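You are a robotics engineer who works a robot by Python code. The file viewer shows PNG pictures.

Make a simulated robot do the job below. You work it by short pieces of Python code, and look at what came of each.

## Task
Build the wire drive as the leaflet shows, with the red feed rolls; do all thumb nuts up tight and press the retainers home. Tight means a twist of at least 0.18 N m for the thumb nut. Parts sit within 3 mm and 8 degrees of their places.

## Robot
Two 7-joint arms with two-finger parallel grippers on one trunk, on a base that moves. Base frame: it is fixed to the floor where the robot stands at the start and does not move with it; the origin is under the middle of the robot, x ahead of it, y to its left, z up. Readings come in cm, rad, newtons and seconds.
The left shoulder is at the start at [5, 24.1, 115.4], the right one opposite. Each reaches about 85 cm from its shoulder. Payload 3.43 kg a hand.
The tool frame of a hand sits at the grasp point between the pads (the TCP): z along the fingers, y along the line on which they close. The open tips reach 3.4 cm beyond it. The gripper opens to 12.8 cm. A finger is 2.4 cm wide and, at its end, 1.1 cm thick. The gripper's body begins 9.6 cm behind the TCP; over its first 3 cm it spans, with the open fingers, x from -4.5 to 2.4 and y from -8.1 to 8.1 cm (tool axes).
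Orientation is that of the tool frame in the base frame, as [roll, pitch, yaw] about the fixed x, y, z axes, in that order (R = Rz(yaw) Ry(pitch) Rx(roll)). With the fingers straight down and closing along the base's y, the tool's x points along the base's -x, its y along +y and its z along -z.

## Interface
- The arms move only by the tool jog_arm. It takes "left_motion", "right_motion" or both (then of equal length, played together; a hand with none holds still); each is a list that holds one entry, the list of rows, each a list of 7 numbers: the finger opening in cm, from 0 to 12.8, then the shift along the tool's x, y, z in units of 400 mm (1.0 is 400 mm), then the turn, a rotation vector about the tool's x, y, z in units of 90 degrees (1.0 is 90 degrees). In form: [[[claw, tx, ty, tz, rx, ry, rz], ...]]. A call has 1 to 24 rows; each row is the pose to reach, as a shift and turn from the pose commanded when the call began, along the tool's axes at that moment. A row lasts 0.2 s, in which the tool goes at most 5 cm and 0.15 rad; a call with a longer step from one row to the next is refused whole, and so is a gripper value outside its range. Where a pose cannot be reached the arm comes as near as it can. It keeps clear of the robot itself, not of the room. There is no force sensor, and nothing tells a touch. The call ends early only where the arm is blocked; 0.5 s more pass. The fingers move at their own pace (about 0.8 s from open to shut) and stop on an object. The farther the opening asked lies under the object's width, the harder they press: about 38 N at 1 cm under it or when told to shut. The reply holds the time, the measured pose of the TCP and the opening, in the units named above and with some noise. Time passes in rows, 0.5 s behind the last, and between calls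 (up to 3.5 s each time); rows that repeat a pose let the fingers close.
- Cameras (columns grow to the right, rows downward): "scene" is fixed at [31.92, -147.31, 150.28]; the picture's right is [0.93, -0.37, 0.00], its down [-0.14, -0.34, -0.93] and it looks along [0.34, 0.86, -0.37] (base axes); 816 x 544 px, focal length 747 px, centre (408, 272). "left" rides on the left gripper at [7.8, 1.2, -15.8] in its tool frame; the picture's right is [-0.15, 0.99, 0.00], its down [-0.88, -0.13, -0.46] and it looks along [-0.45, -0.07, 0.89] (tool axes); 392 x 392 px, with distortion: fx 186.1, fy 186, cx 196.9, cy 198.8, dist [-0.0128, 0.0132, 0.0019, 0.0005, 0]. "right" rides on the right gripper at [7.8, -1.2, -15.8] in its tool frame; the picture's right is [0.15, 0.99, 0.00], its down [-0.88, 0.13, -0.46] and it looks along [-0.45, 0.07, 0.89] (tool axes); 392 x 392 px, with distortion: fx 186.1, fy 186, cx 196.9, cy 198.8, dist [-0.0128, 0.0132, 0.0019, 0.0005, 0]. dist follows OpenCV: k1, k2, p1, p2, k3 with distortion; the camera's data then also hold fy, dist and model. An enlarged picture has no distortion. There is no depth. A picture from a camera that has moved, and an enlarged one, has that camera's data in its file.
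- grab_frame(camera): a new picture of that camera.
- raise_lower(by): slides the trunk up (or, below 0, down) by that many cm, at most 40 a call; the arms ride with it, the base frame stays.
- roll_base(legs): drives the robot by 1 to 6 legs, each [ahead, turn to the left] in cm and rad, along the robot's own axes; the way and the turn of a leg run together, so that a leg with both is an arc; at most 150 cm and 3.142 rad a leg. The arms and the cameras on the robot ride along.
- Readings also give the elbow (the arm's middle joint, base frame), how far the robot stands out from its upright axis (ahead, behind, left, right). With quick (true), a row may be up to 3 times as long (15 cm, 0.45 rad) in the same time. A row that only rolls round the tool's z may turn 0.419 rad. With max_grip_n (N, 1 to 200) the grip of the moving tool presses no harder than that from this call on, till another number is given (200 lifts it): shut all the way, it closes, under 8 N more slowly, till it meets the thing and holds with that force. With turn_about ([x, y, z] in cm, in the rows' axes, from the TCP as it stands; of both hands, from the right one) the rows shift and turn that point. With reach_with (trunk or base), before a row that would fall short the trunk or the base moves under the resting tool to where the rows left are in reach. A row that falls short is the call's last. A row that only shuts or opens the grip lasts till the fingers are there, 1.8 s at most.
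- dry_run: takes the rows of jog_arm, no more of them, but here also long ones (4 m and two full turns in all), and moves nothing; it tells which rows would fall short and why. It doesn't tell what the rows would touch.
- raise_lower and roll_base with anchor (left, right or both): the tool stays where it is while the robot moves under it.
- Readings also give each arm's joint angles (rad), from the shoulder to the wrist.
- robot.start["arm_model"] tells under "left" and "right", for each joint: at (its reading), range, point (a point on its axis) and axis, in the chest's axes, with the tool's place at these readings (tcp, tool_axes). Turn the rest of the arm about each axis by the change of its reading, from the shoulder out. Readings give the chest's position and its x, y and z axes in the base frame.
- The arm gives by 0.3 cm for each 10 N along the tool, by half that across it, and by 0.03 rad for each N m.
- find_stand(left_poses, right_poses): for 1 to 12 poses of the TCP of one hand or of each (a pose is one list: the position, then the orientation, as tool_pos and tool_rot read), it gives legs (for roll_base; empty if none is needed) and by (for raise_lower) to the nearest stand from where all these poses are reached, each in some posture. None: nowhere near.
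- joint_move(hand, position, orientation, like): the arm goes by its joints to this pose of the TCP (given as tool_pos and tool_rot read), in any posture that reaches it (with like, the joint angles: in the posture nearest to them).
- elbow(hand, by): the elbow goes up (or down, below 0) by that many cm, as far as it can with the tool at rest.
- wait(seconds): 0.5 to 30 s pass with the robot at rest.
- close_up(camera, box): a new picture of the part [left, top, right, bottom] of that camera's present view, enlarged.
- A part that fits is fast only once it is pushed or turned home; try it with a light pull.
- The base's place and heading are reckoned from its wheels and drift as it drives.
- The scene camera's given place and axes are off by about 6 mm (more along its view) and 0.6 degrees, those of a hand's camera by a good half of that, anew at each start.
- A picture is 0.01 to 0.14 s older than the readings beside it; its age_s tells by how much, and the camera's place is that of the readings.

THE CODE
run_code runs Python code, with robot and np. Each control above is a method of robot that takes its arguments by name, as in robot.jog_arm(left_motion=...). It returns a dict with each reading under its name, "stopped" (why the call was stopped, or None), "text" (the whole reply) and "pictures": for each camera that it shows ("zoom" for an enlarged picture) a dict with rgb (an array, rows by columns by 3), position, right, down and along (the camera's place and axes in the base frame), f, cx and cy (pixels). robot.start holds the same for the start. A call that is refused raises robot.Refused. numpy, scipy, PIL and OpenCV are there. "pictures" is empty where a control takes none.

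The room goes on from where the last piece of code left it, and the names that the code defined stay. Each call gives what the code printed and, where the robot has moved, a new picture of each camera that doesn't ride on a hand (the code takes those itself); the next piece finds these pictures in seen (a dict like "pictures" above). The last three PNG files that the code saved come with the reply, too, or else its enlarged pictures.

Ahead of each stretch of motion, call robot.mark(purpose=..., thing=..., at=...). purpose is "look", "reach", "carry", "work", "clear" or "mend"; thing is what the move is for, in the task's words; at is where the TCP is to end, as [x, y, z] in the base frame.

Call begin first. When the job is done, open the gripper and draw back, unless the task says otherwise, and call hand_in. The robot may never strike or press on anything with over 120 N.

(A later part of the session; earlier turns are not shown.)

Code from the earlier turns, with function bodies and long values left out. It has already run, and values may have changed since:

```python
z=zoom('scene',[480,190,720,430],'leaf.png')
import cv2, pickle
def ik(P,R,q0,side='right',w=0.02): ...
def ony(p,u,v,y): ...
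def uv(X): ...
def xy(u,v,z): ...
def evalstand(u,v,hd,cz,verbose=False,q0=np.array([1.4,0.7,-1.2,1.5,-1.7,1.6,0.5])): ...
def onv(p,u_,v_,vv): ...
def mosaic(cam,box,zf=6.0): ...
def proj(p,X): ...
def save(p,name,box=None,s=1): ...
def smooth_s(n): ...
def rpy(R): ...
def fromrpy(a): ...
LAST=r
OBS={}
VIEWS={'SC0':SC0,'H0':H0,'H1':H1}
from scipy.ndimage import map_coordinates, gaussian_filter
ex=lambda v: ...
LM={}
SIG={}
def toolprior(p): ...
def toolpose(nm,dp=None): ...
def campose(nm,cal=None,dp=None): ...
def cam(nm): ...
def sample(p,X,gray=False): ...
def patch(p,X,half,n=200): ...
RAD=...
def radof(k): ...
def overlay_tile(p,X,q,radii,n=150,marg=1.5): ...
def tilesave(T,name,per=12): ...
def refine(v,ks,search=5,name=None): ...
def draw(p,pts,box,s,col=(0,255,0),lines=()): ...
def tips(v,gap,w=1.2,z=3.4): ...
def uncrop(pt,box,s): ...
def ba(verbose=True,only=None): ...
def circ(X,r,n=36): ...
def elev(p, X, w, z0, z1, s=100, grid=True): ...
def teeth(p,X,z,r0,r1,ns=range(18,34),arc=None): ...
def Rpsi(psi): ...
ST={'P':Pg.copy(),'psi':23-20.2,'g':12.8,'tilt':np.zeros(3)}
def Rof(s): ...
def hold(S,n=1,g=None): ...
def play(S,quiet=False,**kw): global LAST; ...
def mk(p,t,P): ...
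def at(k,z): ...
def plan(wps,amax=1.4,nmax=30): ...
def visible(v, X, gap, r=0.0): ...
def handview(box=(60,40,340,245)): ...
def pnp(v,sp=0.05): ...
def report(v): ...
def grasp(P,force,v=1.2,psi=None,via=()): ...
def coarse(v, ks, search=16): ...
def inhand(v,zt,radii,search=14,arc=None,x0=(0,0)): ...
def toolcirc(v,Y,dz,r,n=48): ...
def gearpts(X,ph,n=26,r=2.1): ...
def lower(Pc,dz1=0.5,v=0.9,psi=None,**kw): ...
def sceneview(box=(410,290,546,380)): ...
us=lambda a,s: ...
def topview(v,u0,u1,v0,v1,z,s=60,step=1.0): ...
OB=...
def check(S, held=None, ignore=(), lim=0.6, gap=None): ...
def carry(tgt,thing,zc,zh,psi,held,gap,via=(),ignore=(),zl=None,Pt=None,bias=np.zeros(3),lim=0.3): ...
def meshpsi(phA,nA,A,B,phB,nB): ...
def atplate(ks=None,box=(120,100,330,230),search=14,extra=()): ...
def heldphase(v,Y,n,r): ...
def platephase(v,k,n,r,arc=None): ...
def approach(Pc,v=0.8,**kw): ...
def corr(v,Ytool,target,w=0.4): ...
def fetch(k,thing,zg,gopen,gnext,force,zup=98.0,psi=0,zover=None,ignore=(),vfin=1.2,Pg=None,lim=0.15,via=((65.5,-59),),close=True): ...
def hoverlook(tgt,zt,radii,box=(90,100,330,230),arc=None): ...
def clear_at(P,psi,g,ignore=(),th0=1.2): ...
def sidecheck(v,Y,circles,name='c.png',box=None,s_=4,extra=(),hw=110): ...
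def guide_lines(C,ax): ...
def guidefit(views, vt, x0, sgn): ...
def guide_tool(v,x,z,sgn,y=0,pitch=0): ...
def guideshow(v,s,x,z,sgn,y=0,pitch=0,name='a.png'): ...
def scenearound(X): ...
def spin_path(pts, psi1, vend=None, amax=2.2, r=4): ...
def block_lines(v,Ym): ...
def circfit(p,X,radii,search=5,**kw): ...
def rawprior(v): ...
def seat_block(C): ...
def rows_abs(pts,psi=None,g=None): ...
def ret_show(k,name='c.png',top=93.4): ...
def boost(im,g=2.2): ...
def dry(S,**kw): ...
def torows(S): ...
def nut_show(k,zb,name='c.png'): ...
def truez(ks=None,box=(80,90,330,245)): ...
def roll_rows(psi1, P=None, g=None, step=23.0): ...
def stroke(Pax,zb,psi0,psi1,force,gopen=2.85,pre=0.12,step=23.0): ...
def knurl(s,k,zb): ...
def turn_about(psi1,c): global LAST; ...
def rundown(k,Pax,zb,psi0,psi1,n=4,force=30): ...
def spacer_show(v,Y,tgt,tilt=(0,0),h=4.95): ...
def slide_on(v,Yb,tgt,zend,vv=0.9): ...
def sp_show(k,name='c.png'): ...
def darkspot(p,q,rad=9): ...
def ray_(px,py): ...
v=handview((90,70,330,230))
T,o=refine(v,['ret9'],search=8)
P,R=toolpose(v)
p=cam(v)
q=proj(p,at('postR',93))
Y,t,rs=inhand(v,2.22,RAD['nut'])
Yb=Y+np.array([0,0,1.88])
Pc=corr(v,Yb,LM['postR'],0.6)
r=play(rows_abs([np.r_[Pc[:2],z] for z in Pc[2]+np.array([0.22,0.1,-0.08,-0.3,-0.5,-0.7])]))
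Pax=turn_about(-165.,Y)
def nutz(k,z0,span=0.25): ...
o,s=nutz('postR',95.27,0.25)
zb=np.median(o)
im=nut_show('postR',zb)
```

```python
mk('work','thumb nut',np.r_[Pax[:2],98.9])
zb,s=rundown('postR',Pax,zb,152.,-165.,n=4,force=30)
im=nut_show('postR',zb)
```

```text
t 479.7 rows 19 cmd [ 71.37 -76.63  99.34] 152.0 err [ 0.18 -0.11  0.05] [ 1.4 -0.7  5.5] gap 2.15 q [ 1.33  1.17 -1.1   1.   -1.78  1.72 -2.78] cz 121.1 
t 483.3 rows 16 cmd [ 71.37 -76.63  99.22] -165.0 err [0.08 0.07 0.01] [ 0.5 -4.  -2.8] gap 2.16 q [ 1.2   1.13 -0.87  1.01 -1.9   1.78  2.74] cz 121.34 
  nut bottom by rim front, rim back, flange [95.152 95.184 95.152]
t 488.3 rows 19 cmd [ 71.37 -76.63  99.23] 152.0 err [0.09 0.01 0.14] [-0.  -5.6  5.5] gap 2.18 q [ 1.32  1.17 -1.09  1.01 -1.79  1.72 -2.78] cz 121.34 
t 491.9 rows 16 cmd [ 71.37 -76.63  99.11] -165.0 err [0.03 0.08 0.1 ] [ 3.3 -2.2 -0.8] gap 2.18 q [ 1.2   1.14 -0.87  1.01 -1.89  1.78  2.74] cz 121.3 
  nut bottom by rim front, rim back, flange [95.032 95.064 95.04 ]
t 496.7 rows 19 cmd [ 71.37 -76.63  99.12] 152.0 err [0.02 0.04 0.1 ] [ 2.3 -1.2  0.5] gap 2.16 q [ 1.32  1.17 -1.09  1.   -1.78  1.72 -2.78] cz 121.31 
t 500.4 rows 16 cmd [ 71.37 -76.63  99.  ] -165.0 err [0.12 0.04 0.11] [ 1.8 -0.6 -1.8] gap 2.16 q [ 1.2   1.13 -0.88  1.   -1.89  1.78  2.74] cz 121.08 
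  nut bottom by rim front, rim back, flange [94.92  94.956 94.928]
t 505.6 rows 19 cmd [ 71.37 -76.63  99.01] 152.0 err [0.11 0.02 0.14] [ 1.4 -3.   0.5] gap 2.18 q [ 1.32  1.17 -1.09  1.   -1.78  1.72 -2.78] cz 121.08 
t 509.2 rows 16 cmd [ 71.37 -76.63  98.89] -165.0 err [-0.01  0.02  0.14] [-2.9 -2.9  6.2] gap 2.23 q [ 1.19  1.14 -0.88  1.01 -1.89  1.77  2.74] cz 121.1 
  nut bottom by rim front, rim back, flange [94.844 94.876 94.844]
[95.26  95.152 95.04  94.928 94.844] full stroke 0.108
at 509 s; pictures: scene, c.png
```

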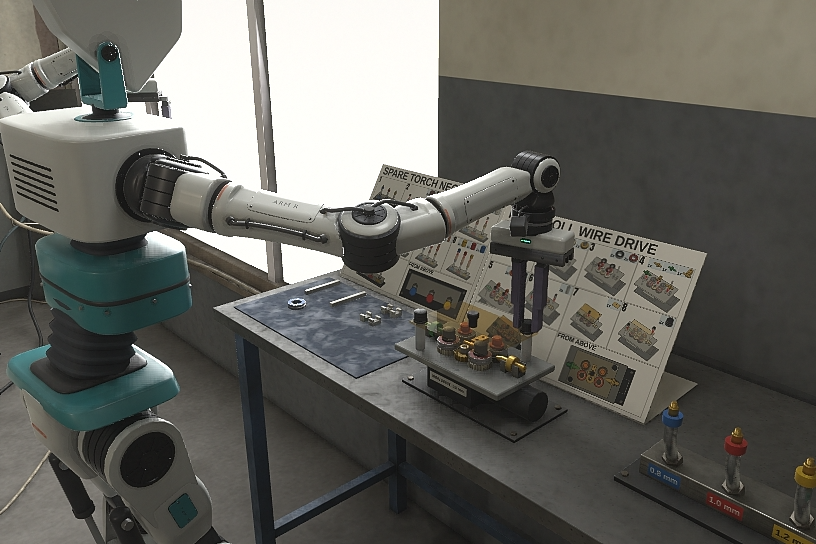

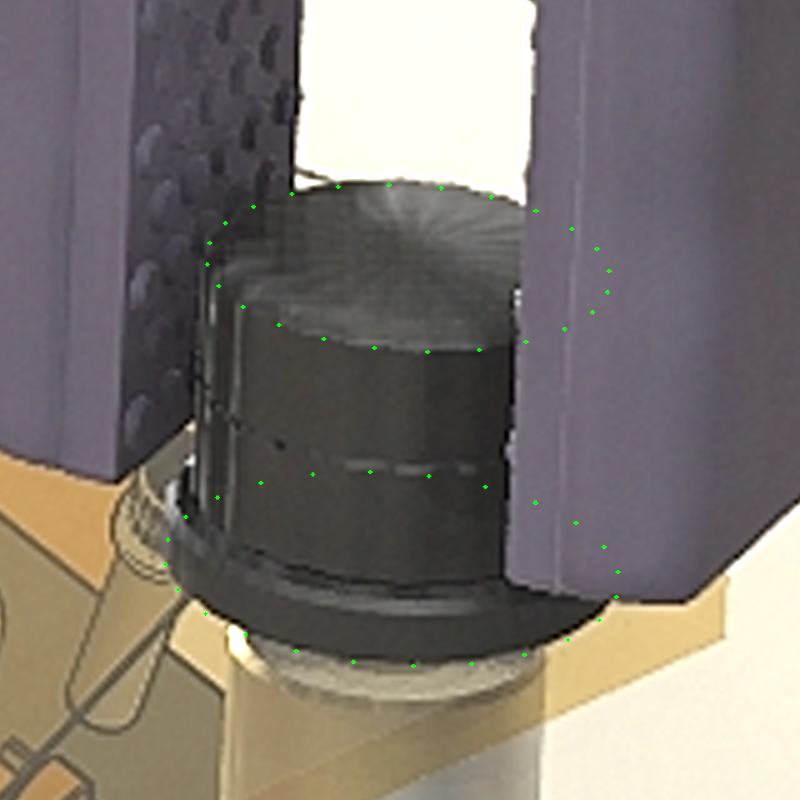

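```python
OB['postR']=(LM['postR'],1.25,96.75)
P0=ST['P'].copy();Pe=xy(56,-78,112.);g0=ST['g'];ST['g']=2.85
try:
    S=plan([dict(P=np.r_[P0[:2],105.],r=3.5,v=3),dict(P=Pe,g=7.0,psi=-140.)]);cl=check(S)
finally: ST['g']=g0
print(len(S),cl,dry(S));assert cl>0.03 and dry(S)=='every row is in reach'
mk('clear','thumb nut',Pe);play(hold(None,1,g=2.85),quiet=True);r=play(S)
s=sceneview((385,290,575,417));save(boost(VIEWS[s]['rgb'] if isinstance(s,str) else s['rgb'],1.4),'a.png')
v=handview((40,40,352,260));save(VIEWS[v],'b.png')
z=robot.close_up(camera='scene',box=[550,325,680,425])['pictures']['zoom'];save(z['rgb'],'c.png')
```

```text
clearance {'postR': 0.16} plate 6.37
9 0.156780744763372 right hand would fall short: row 8, 9 (row 8: joint 6 at its end (1 is at the shoulder); short by 1.6 cm and 0.035 rad; another posture of the arm reaches the last pose; with reach_with the robot looks for a place from which the rows are in reach)
Traceback (most recent call last):
  File "code114", line 6, in <module>
    print(len(S),cl,dry(S));assert cl>0.03 and dry(S)=='every row is in reach'
                                   ^^^^^^^^^^^^^^^^^^^^^^^^^^^^^^^^^^^^^^^^^^^
AssertionError
at 509 s; pictures: scene
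```

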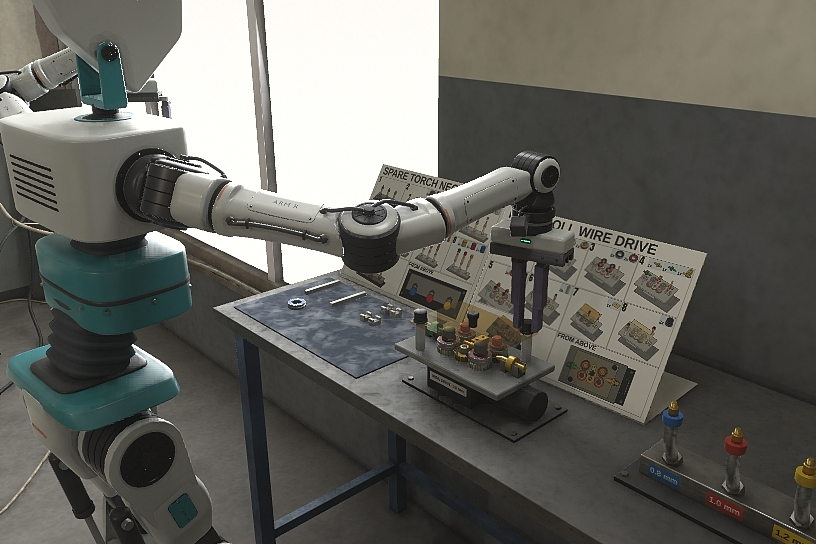

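```python
ok=False
for Pe in [xy(52,-76,109.),xy(51,-76,108.),xy(50,-76,107.),xy(50,-76,106.)]:
    ST['g']=2.85
    try:
        S=plan([dict(P=np.r_[P0[:2],104.5],r=3.0,v=3),dict(P=Pe,g=7.0,psi=-150.)]);cl=check(S)
    finally: ST['g']=g0
    t=dry(S);print(uv(Pe),len(S),cl,t)
    if cl>0.03 and t=='every row is in reach': ok=True;break
assert ok
mk('clear','thumb nut',Pe);play(hold(None,1,g=2.85),quiet=True);r=play(S)
z=robot.close_up(camera='scene',box=[385,290,575,417])['pictures']['zoom'];save(boost(z['rgb'],1.4),'a.png')
v=handview((60,40,340,245));save(VIEWS[v],'b.png')
z=robot.close_up(camera='scene',box=[550,325,680,425])['pictures']['zoom'];save(z['rgb'],'c.png')
```

```text
clearance {'postR': 0.16} plate 6.37
[ 52. -76. 109.] 10 0.156780744763372 every row is in reach
t 513.3 rows 10 cmd [ 52. -76. 109.] -150.0 err [ 0.07 -0.17  0.14] [ 0.5 -2.   1.4] gap 7.01 q [ 1.21  1.84 -0.94  1.74 -1.43  1.83  2.65] cz 121.33
at 513 s; pictures: scene, a.png, b.png, c.png
```

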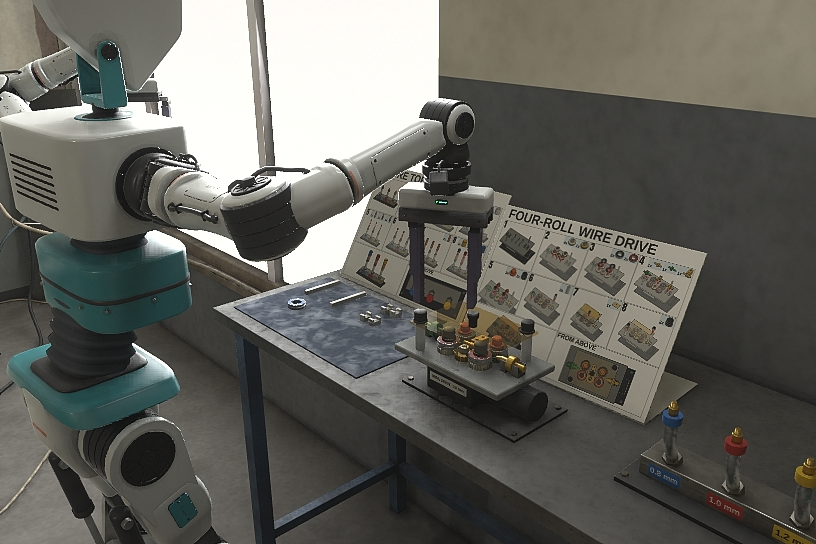

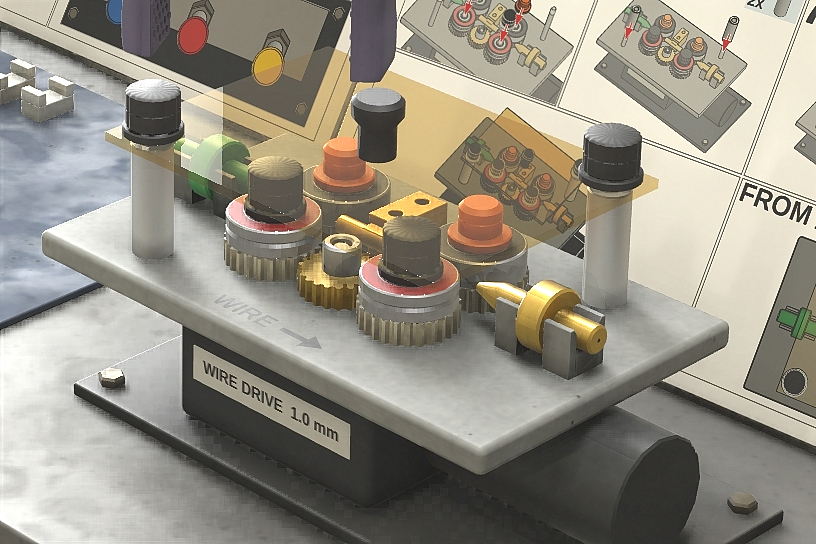

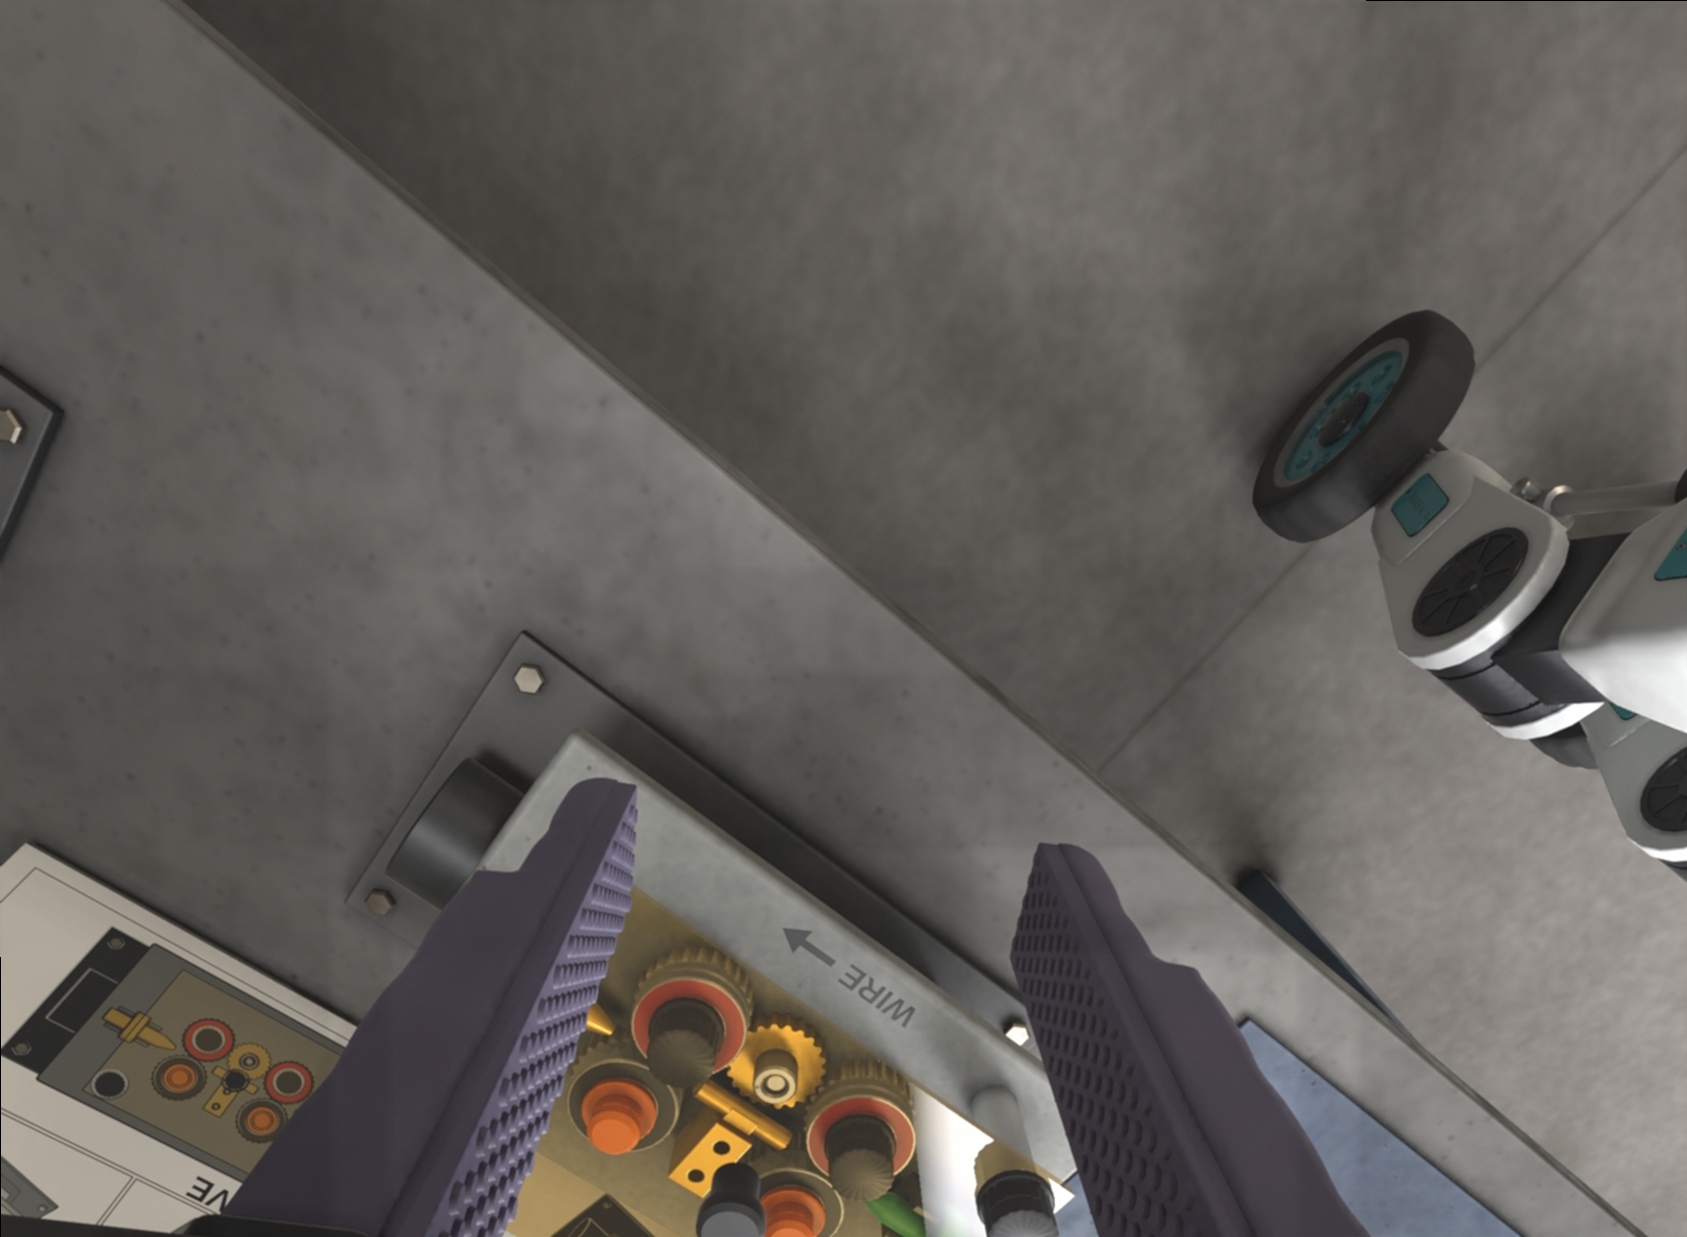

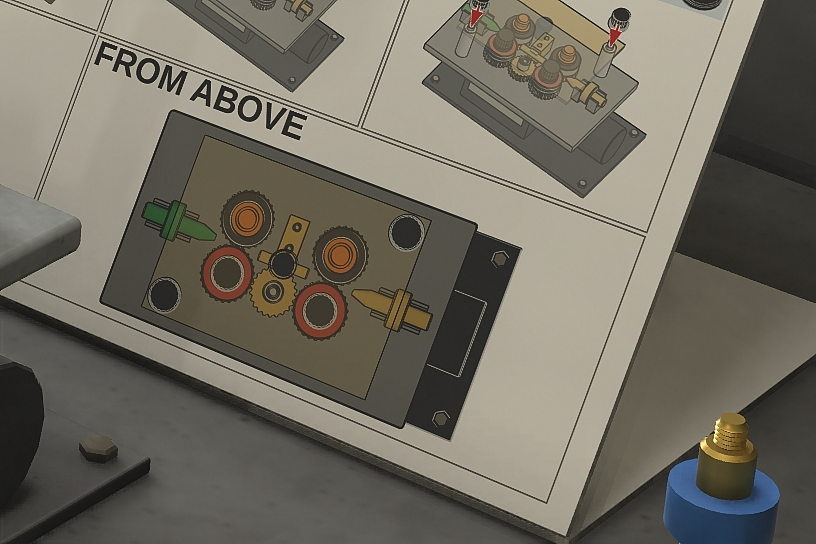

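```python
z=robot.close_up(camera='scene',box=[490,200,710,347])['pictures']['zoom'];save(boost(z['rgb'],1.3),'a.png')
z=robot.close_up(camera='scene',box=[225,265,425,398])['pictures']['zoom'];save(boost(z['rgb'],1.2),'b.png')
a=robot.start['pictures']['scene']['rgb'];b=robot.grab_frame(camera='scene')['pictures']['scene']['rgb']
save(np.vstack([a[150:544,200:816],b[150:544,200:816]]),'c.png')
```

```text
at 513 s; pictures: a.png, b.png, c.png
```

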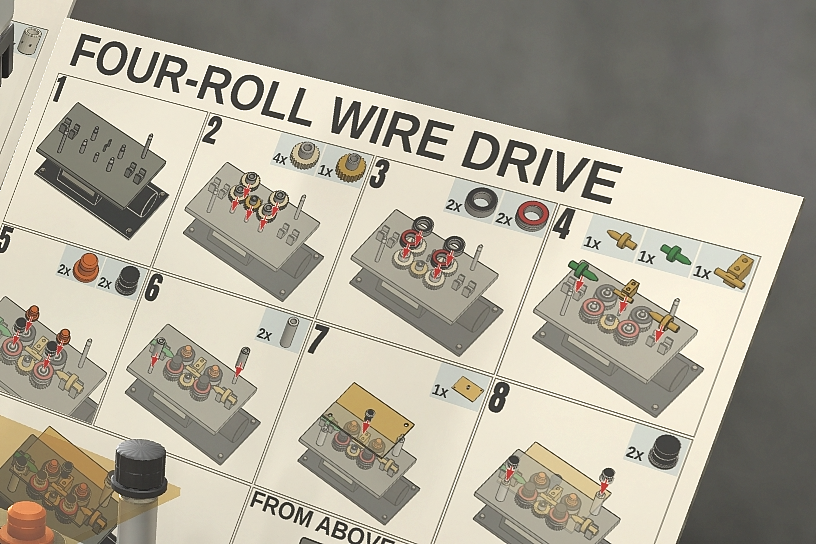

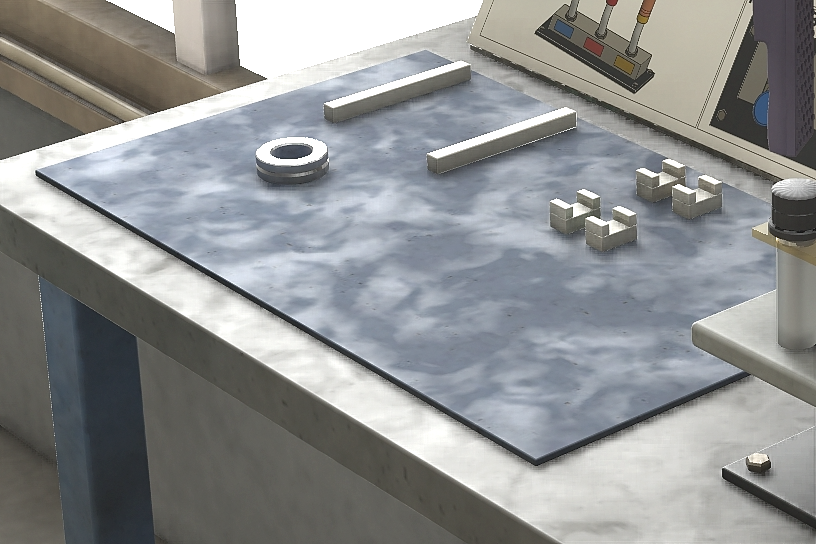

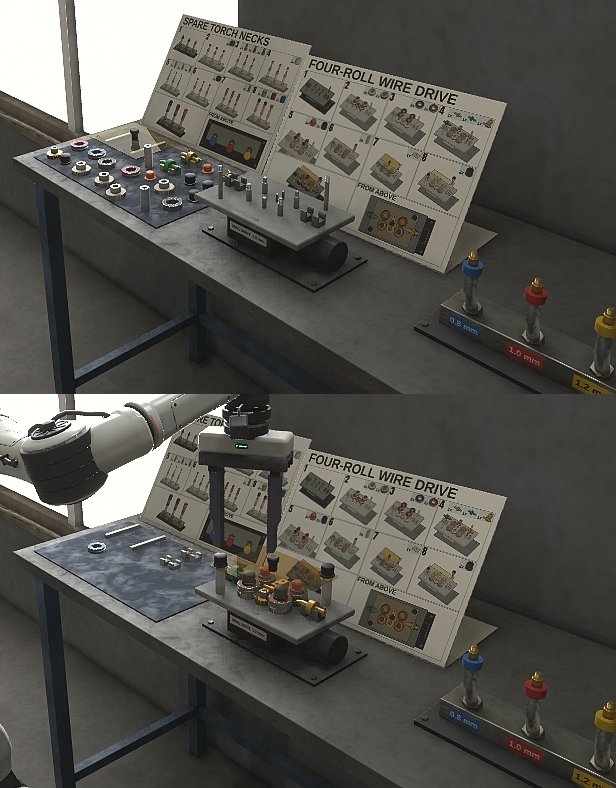

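Request:
hand_in()

```text
Handed in.
```

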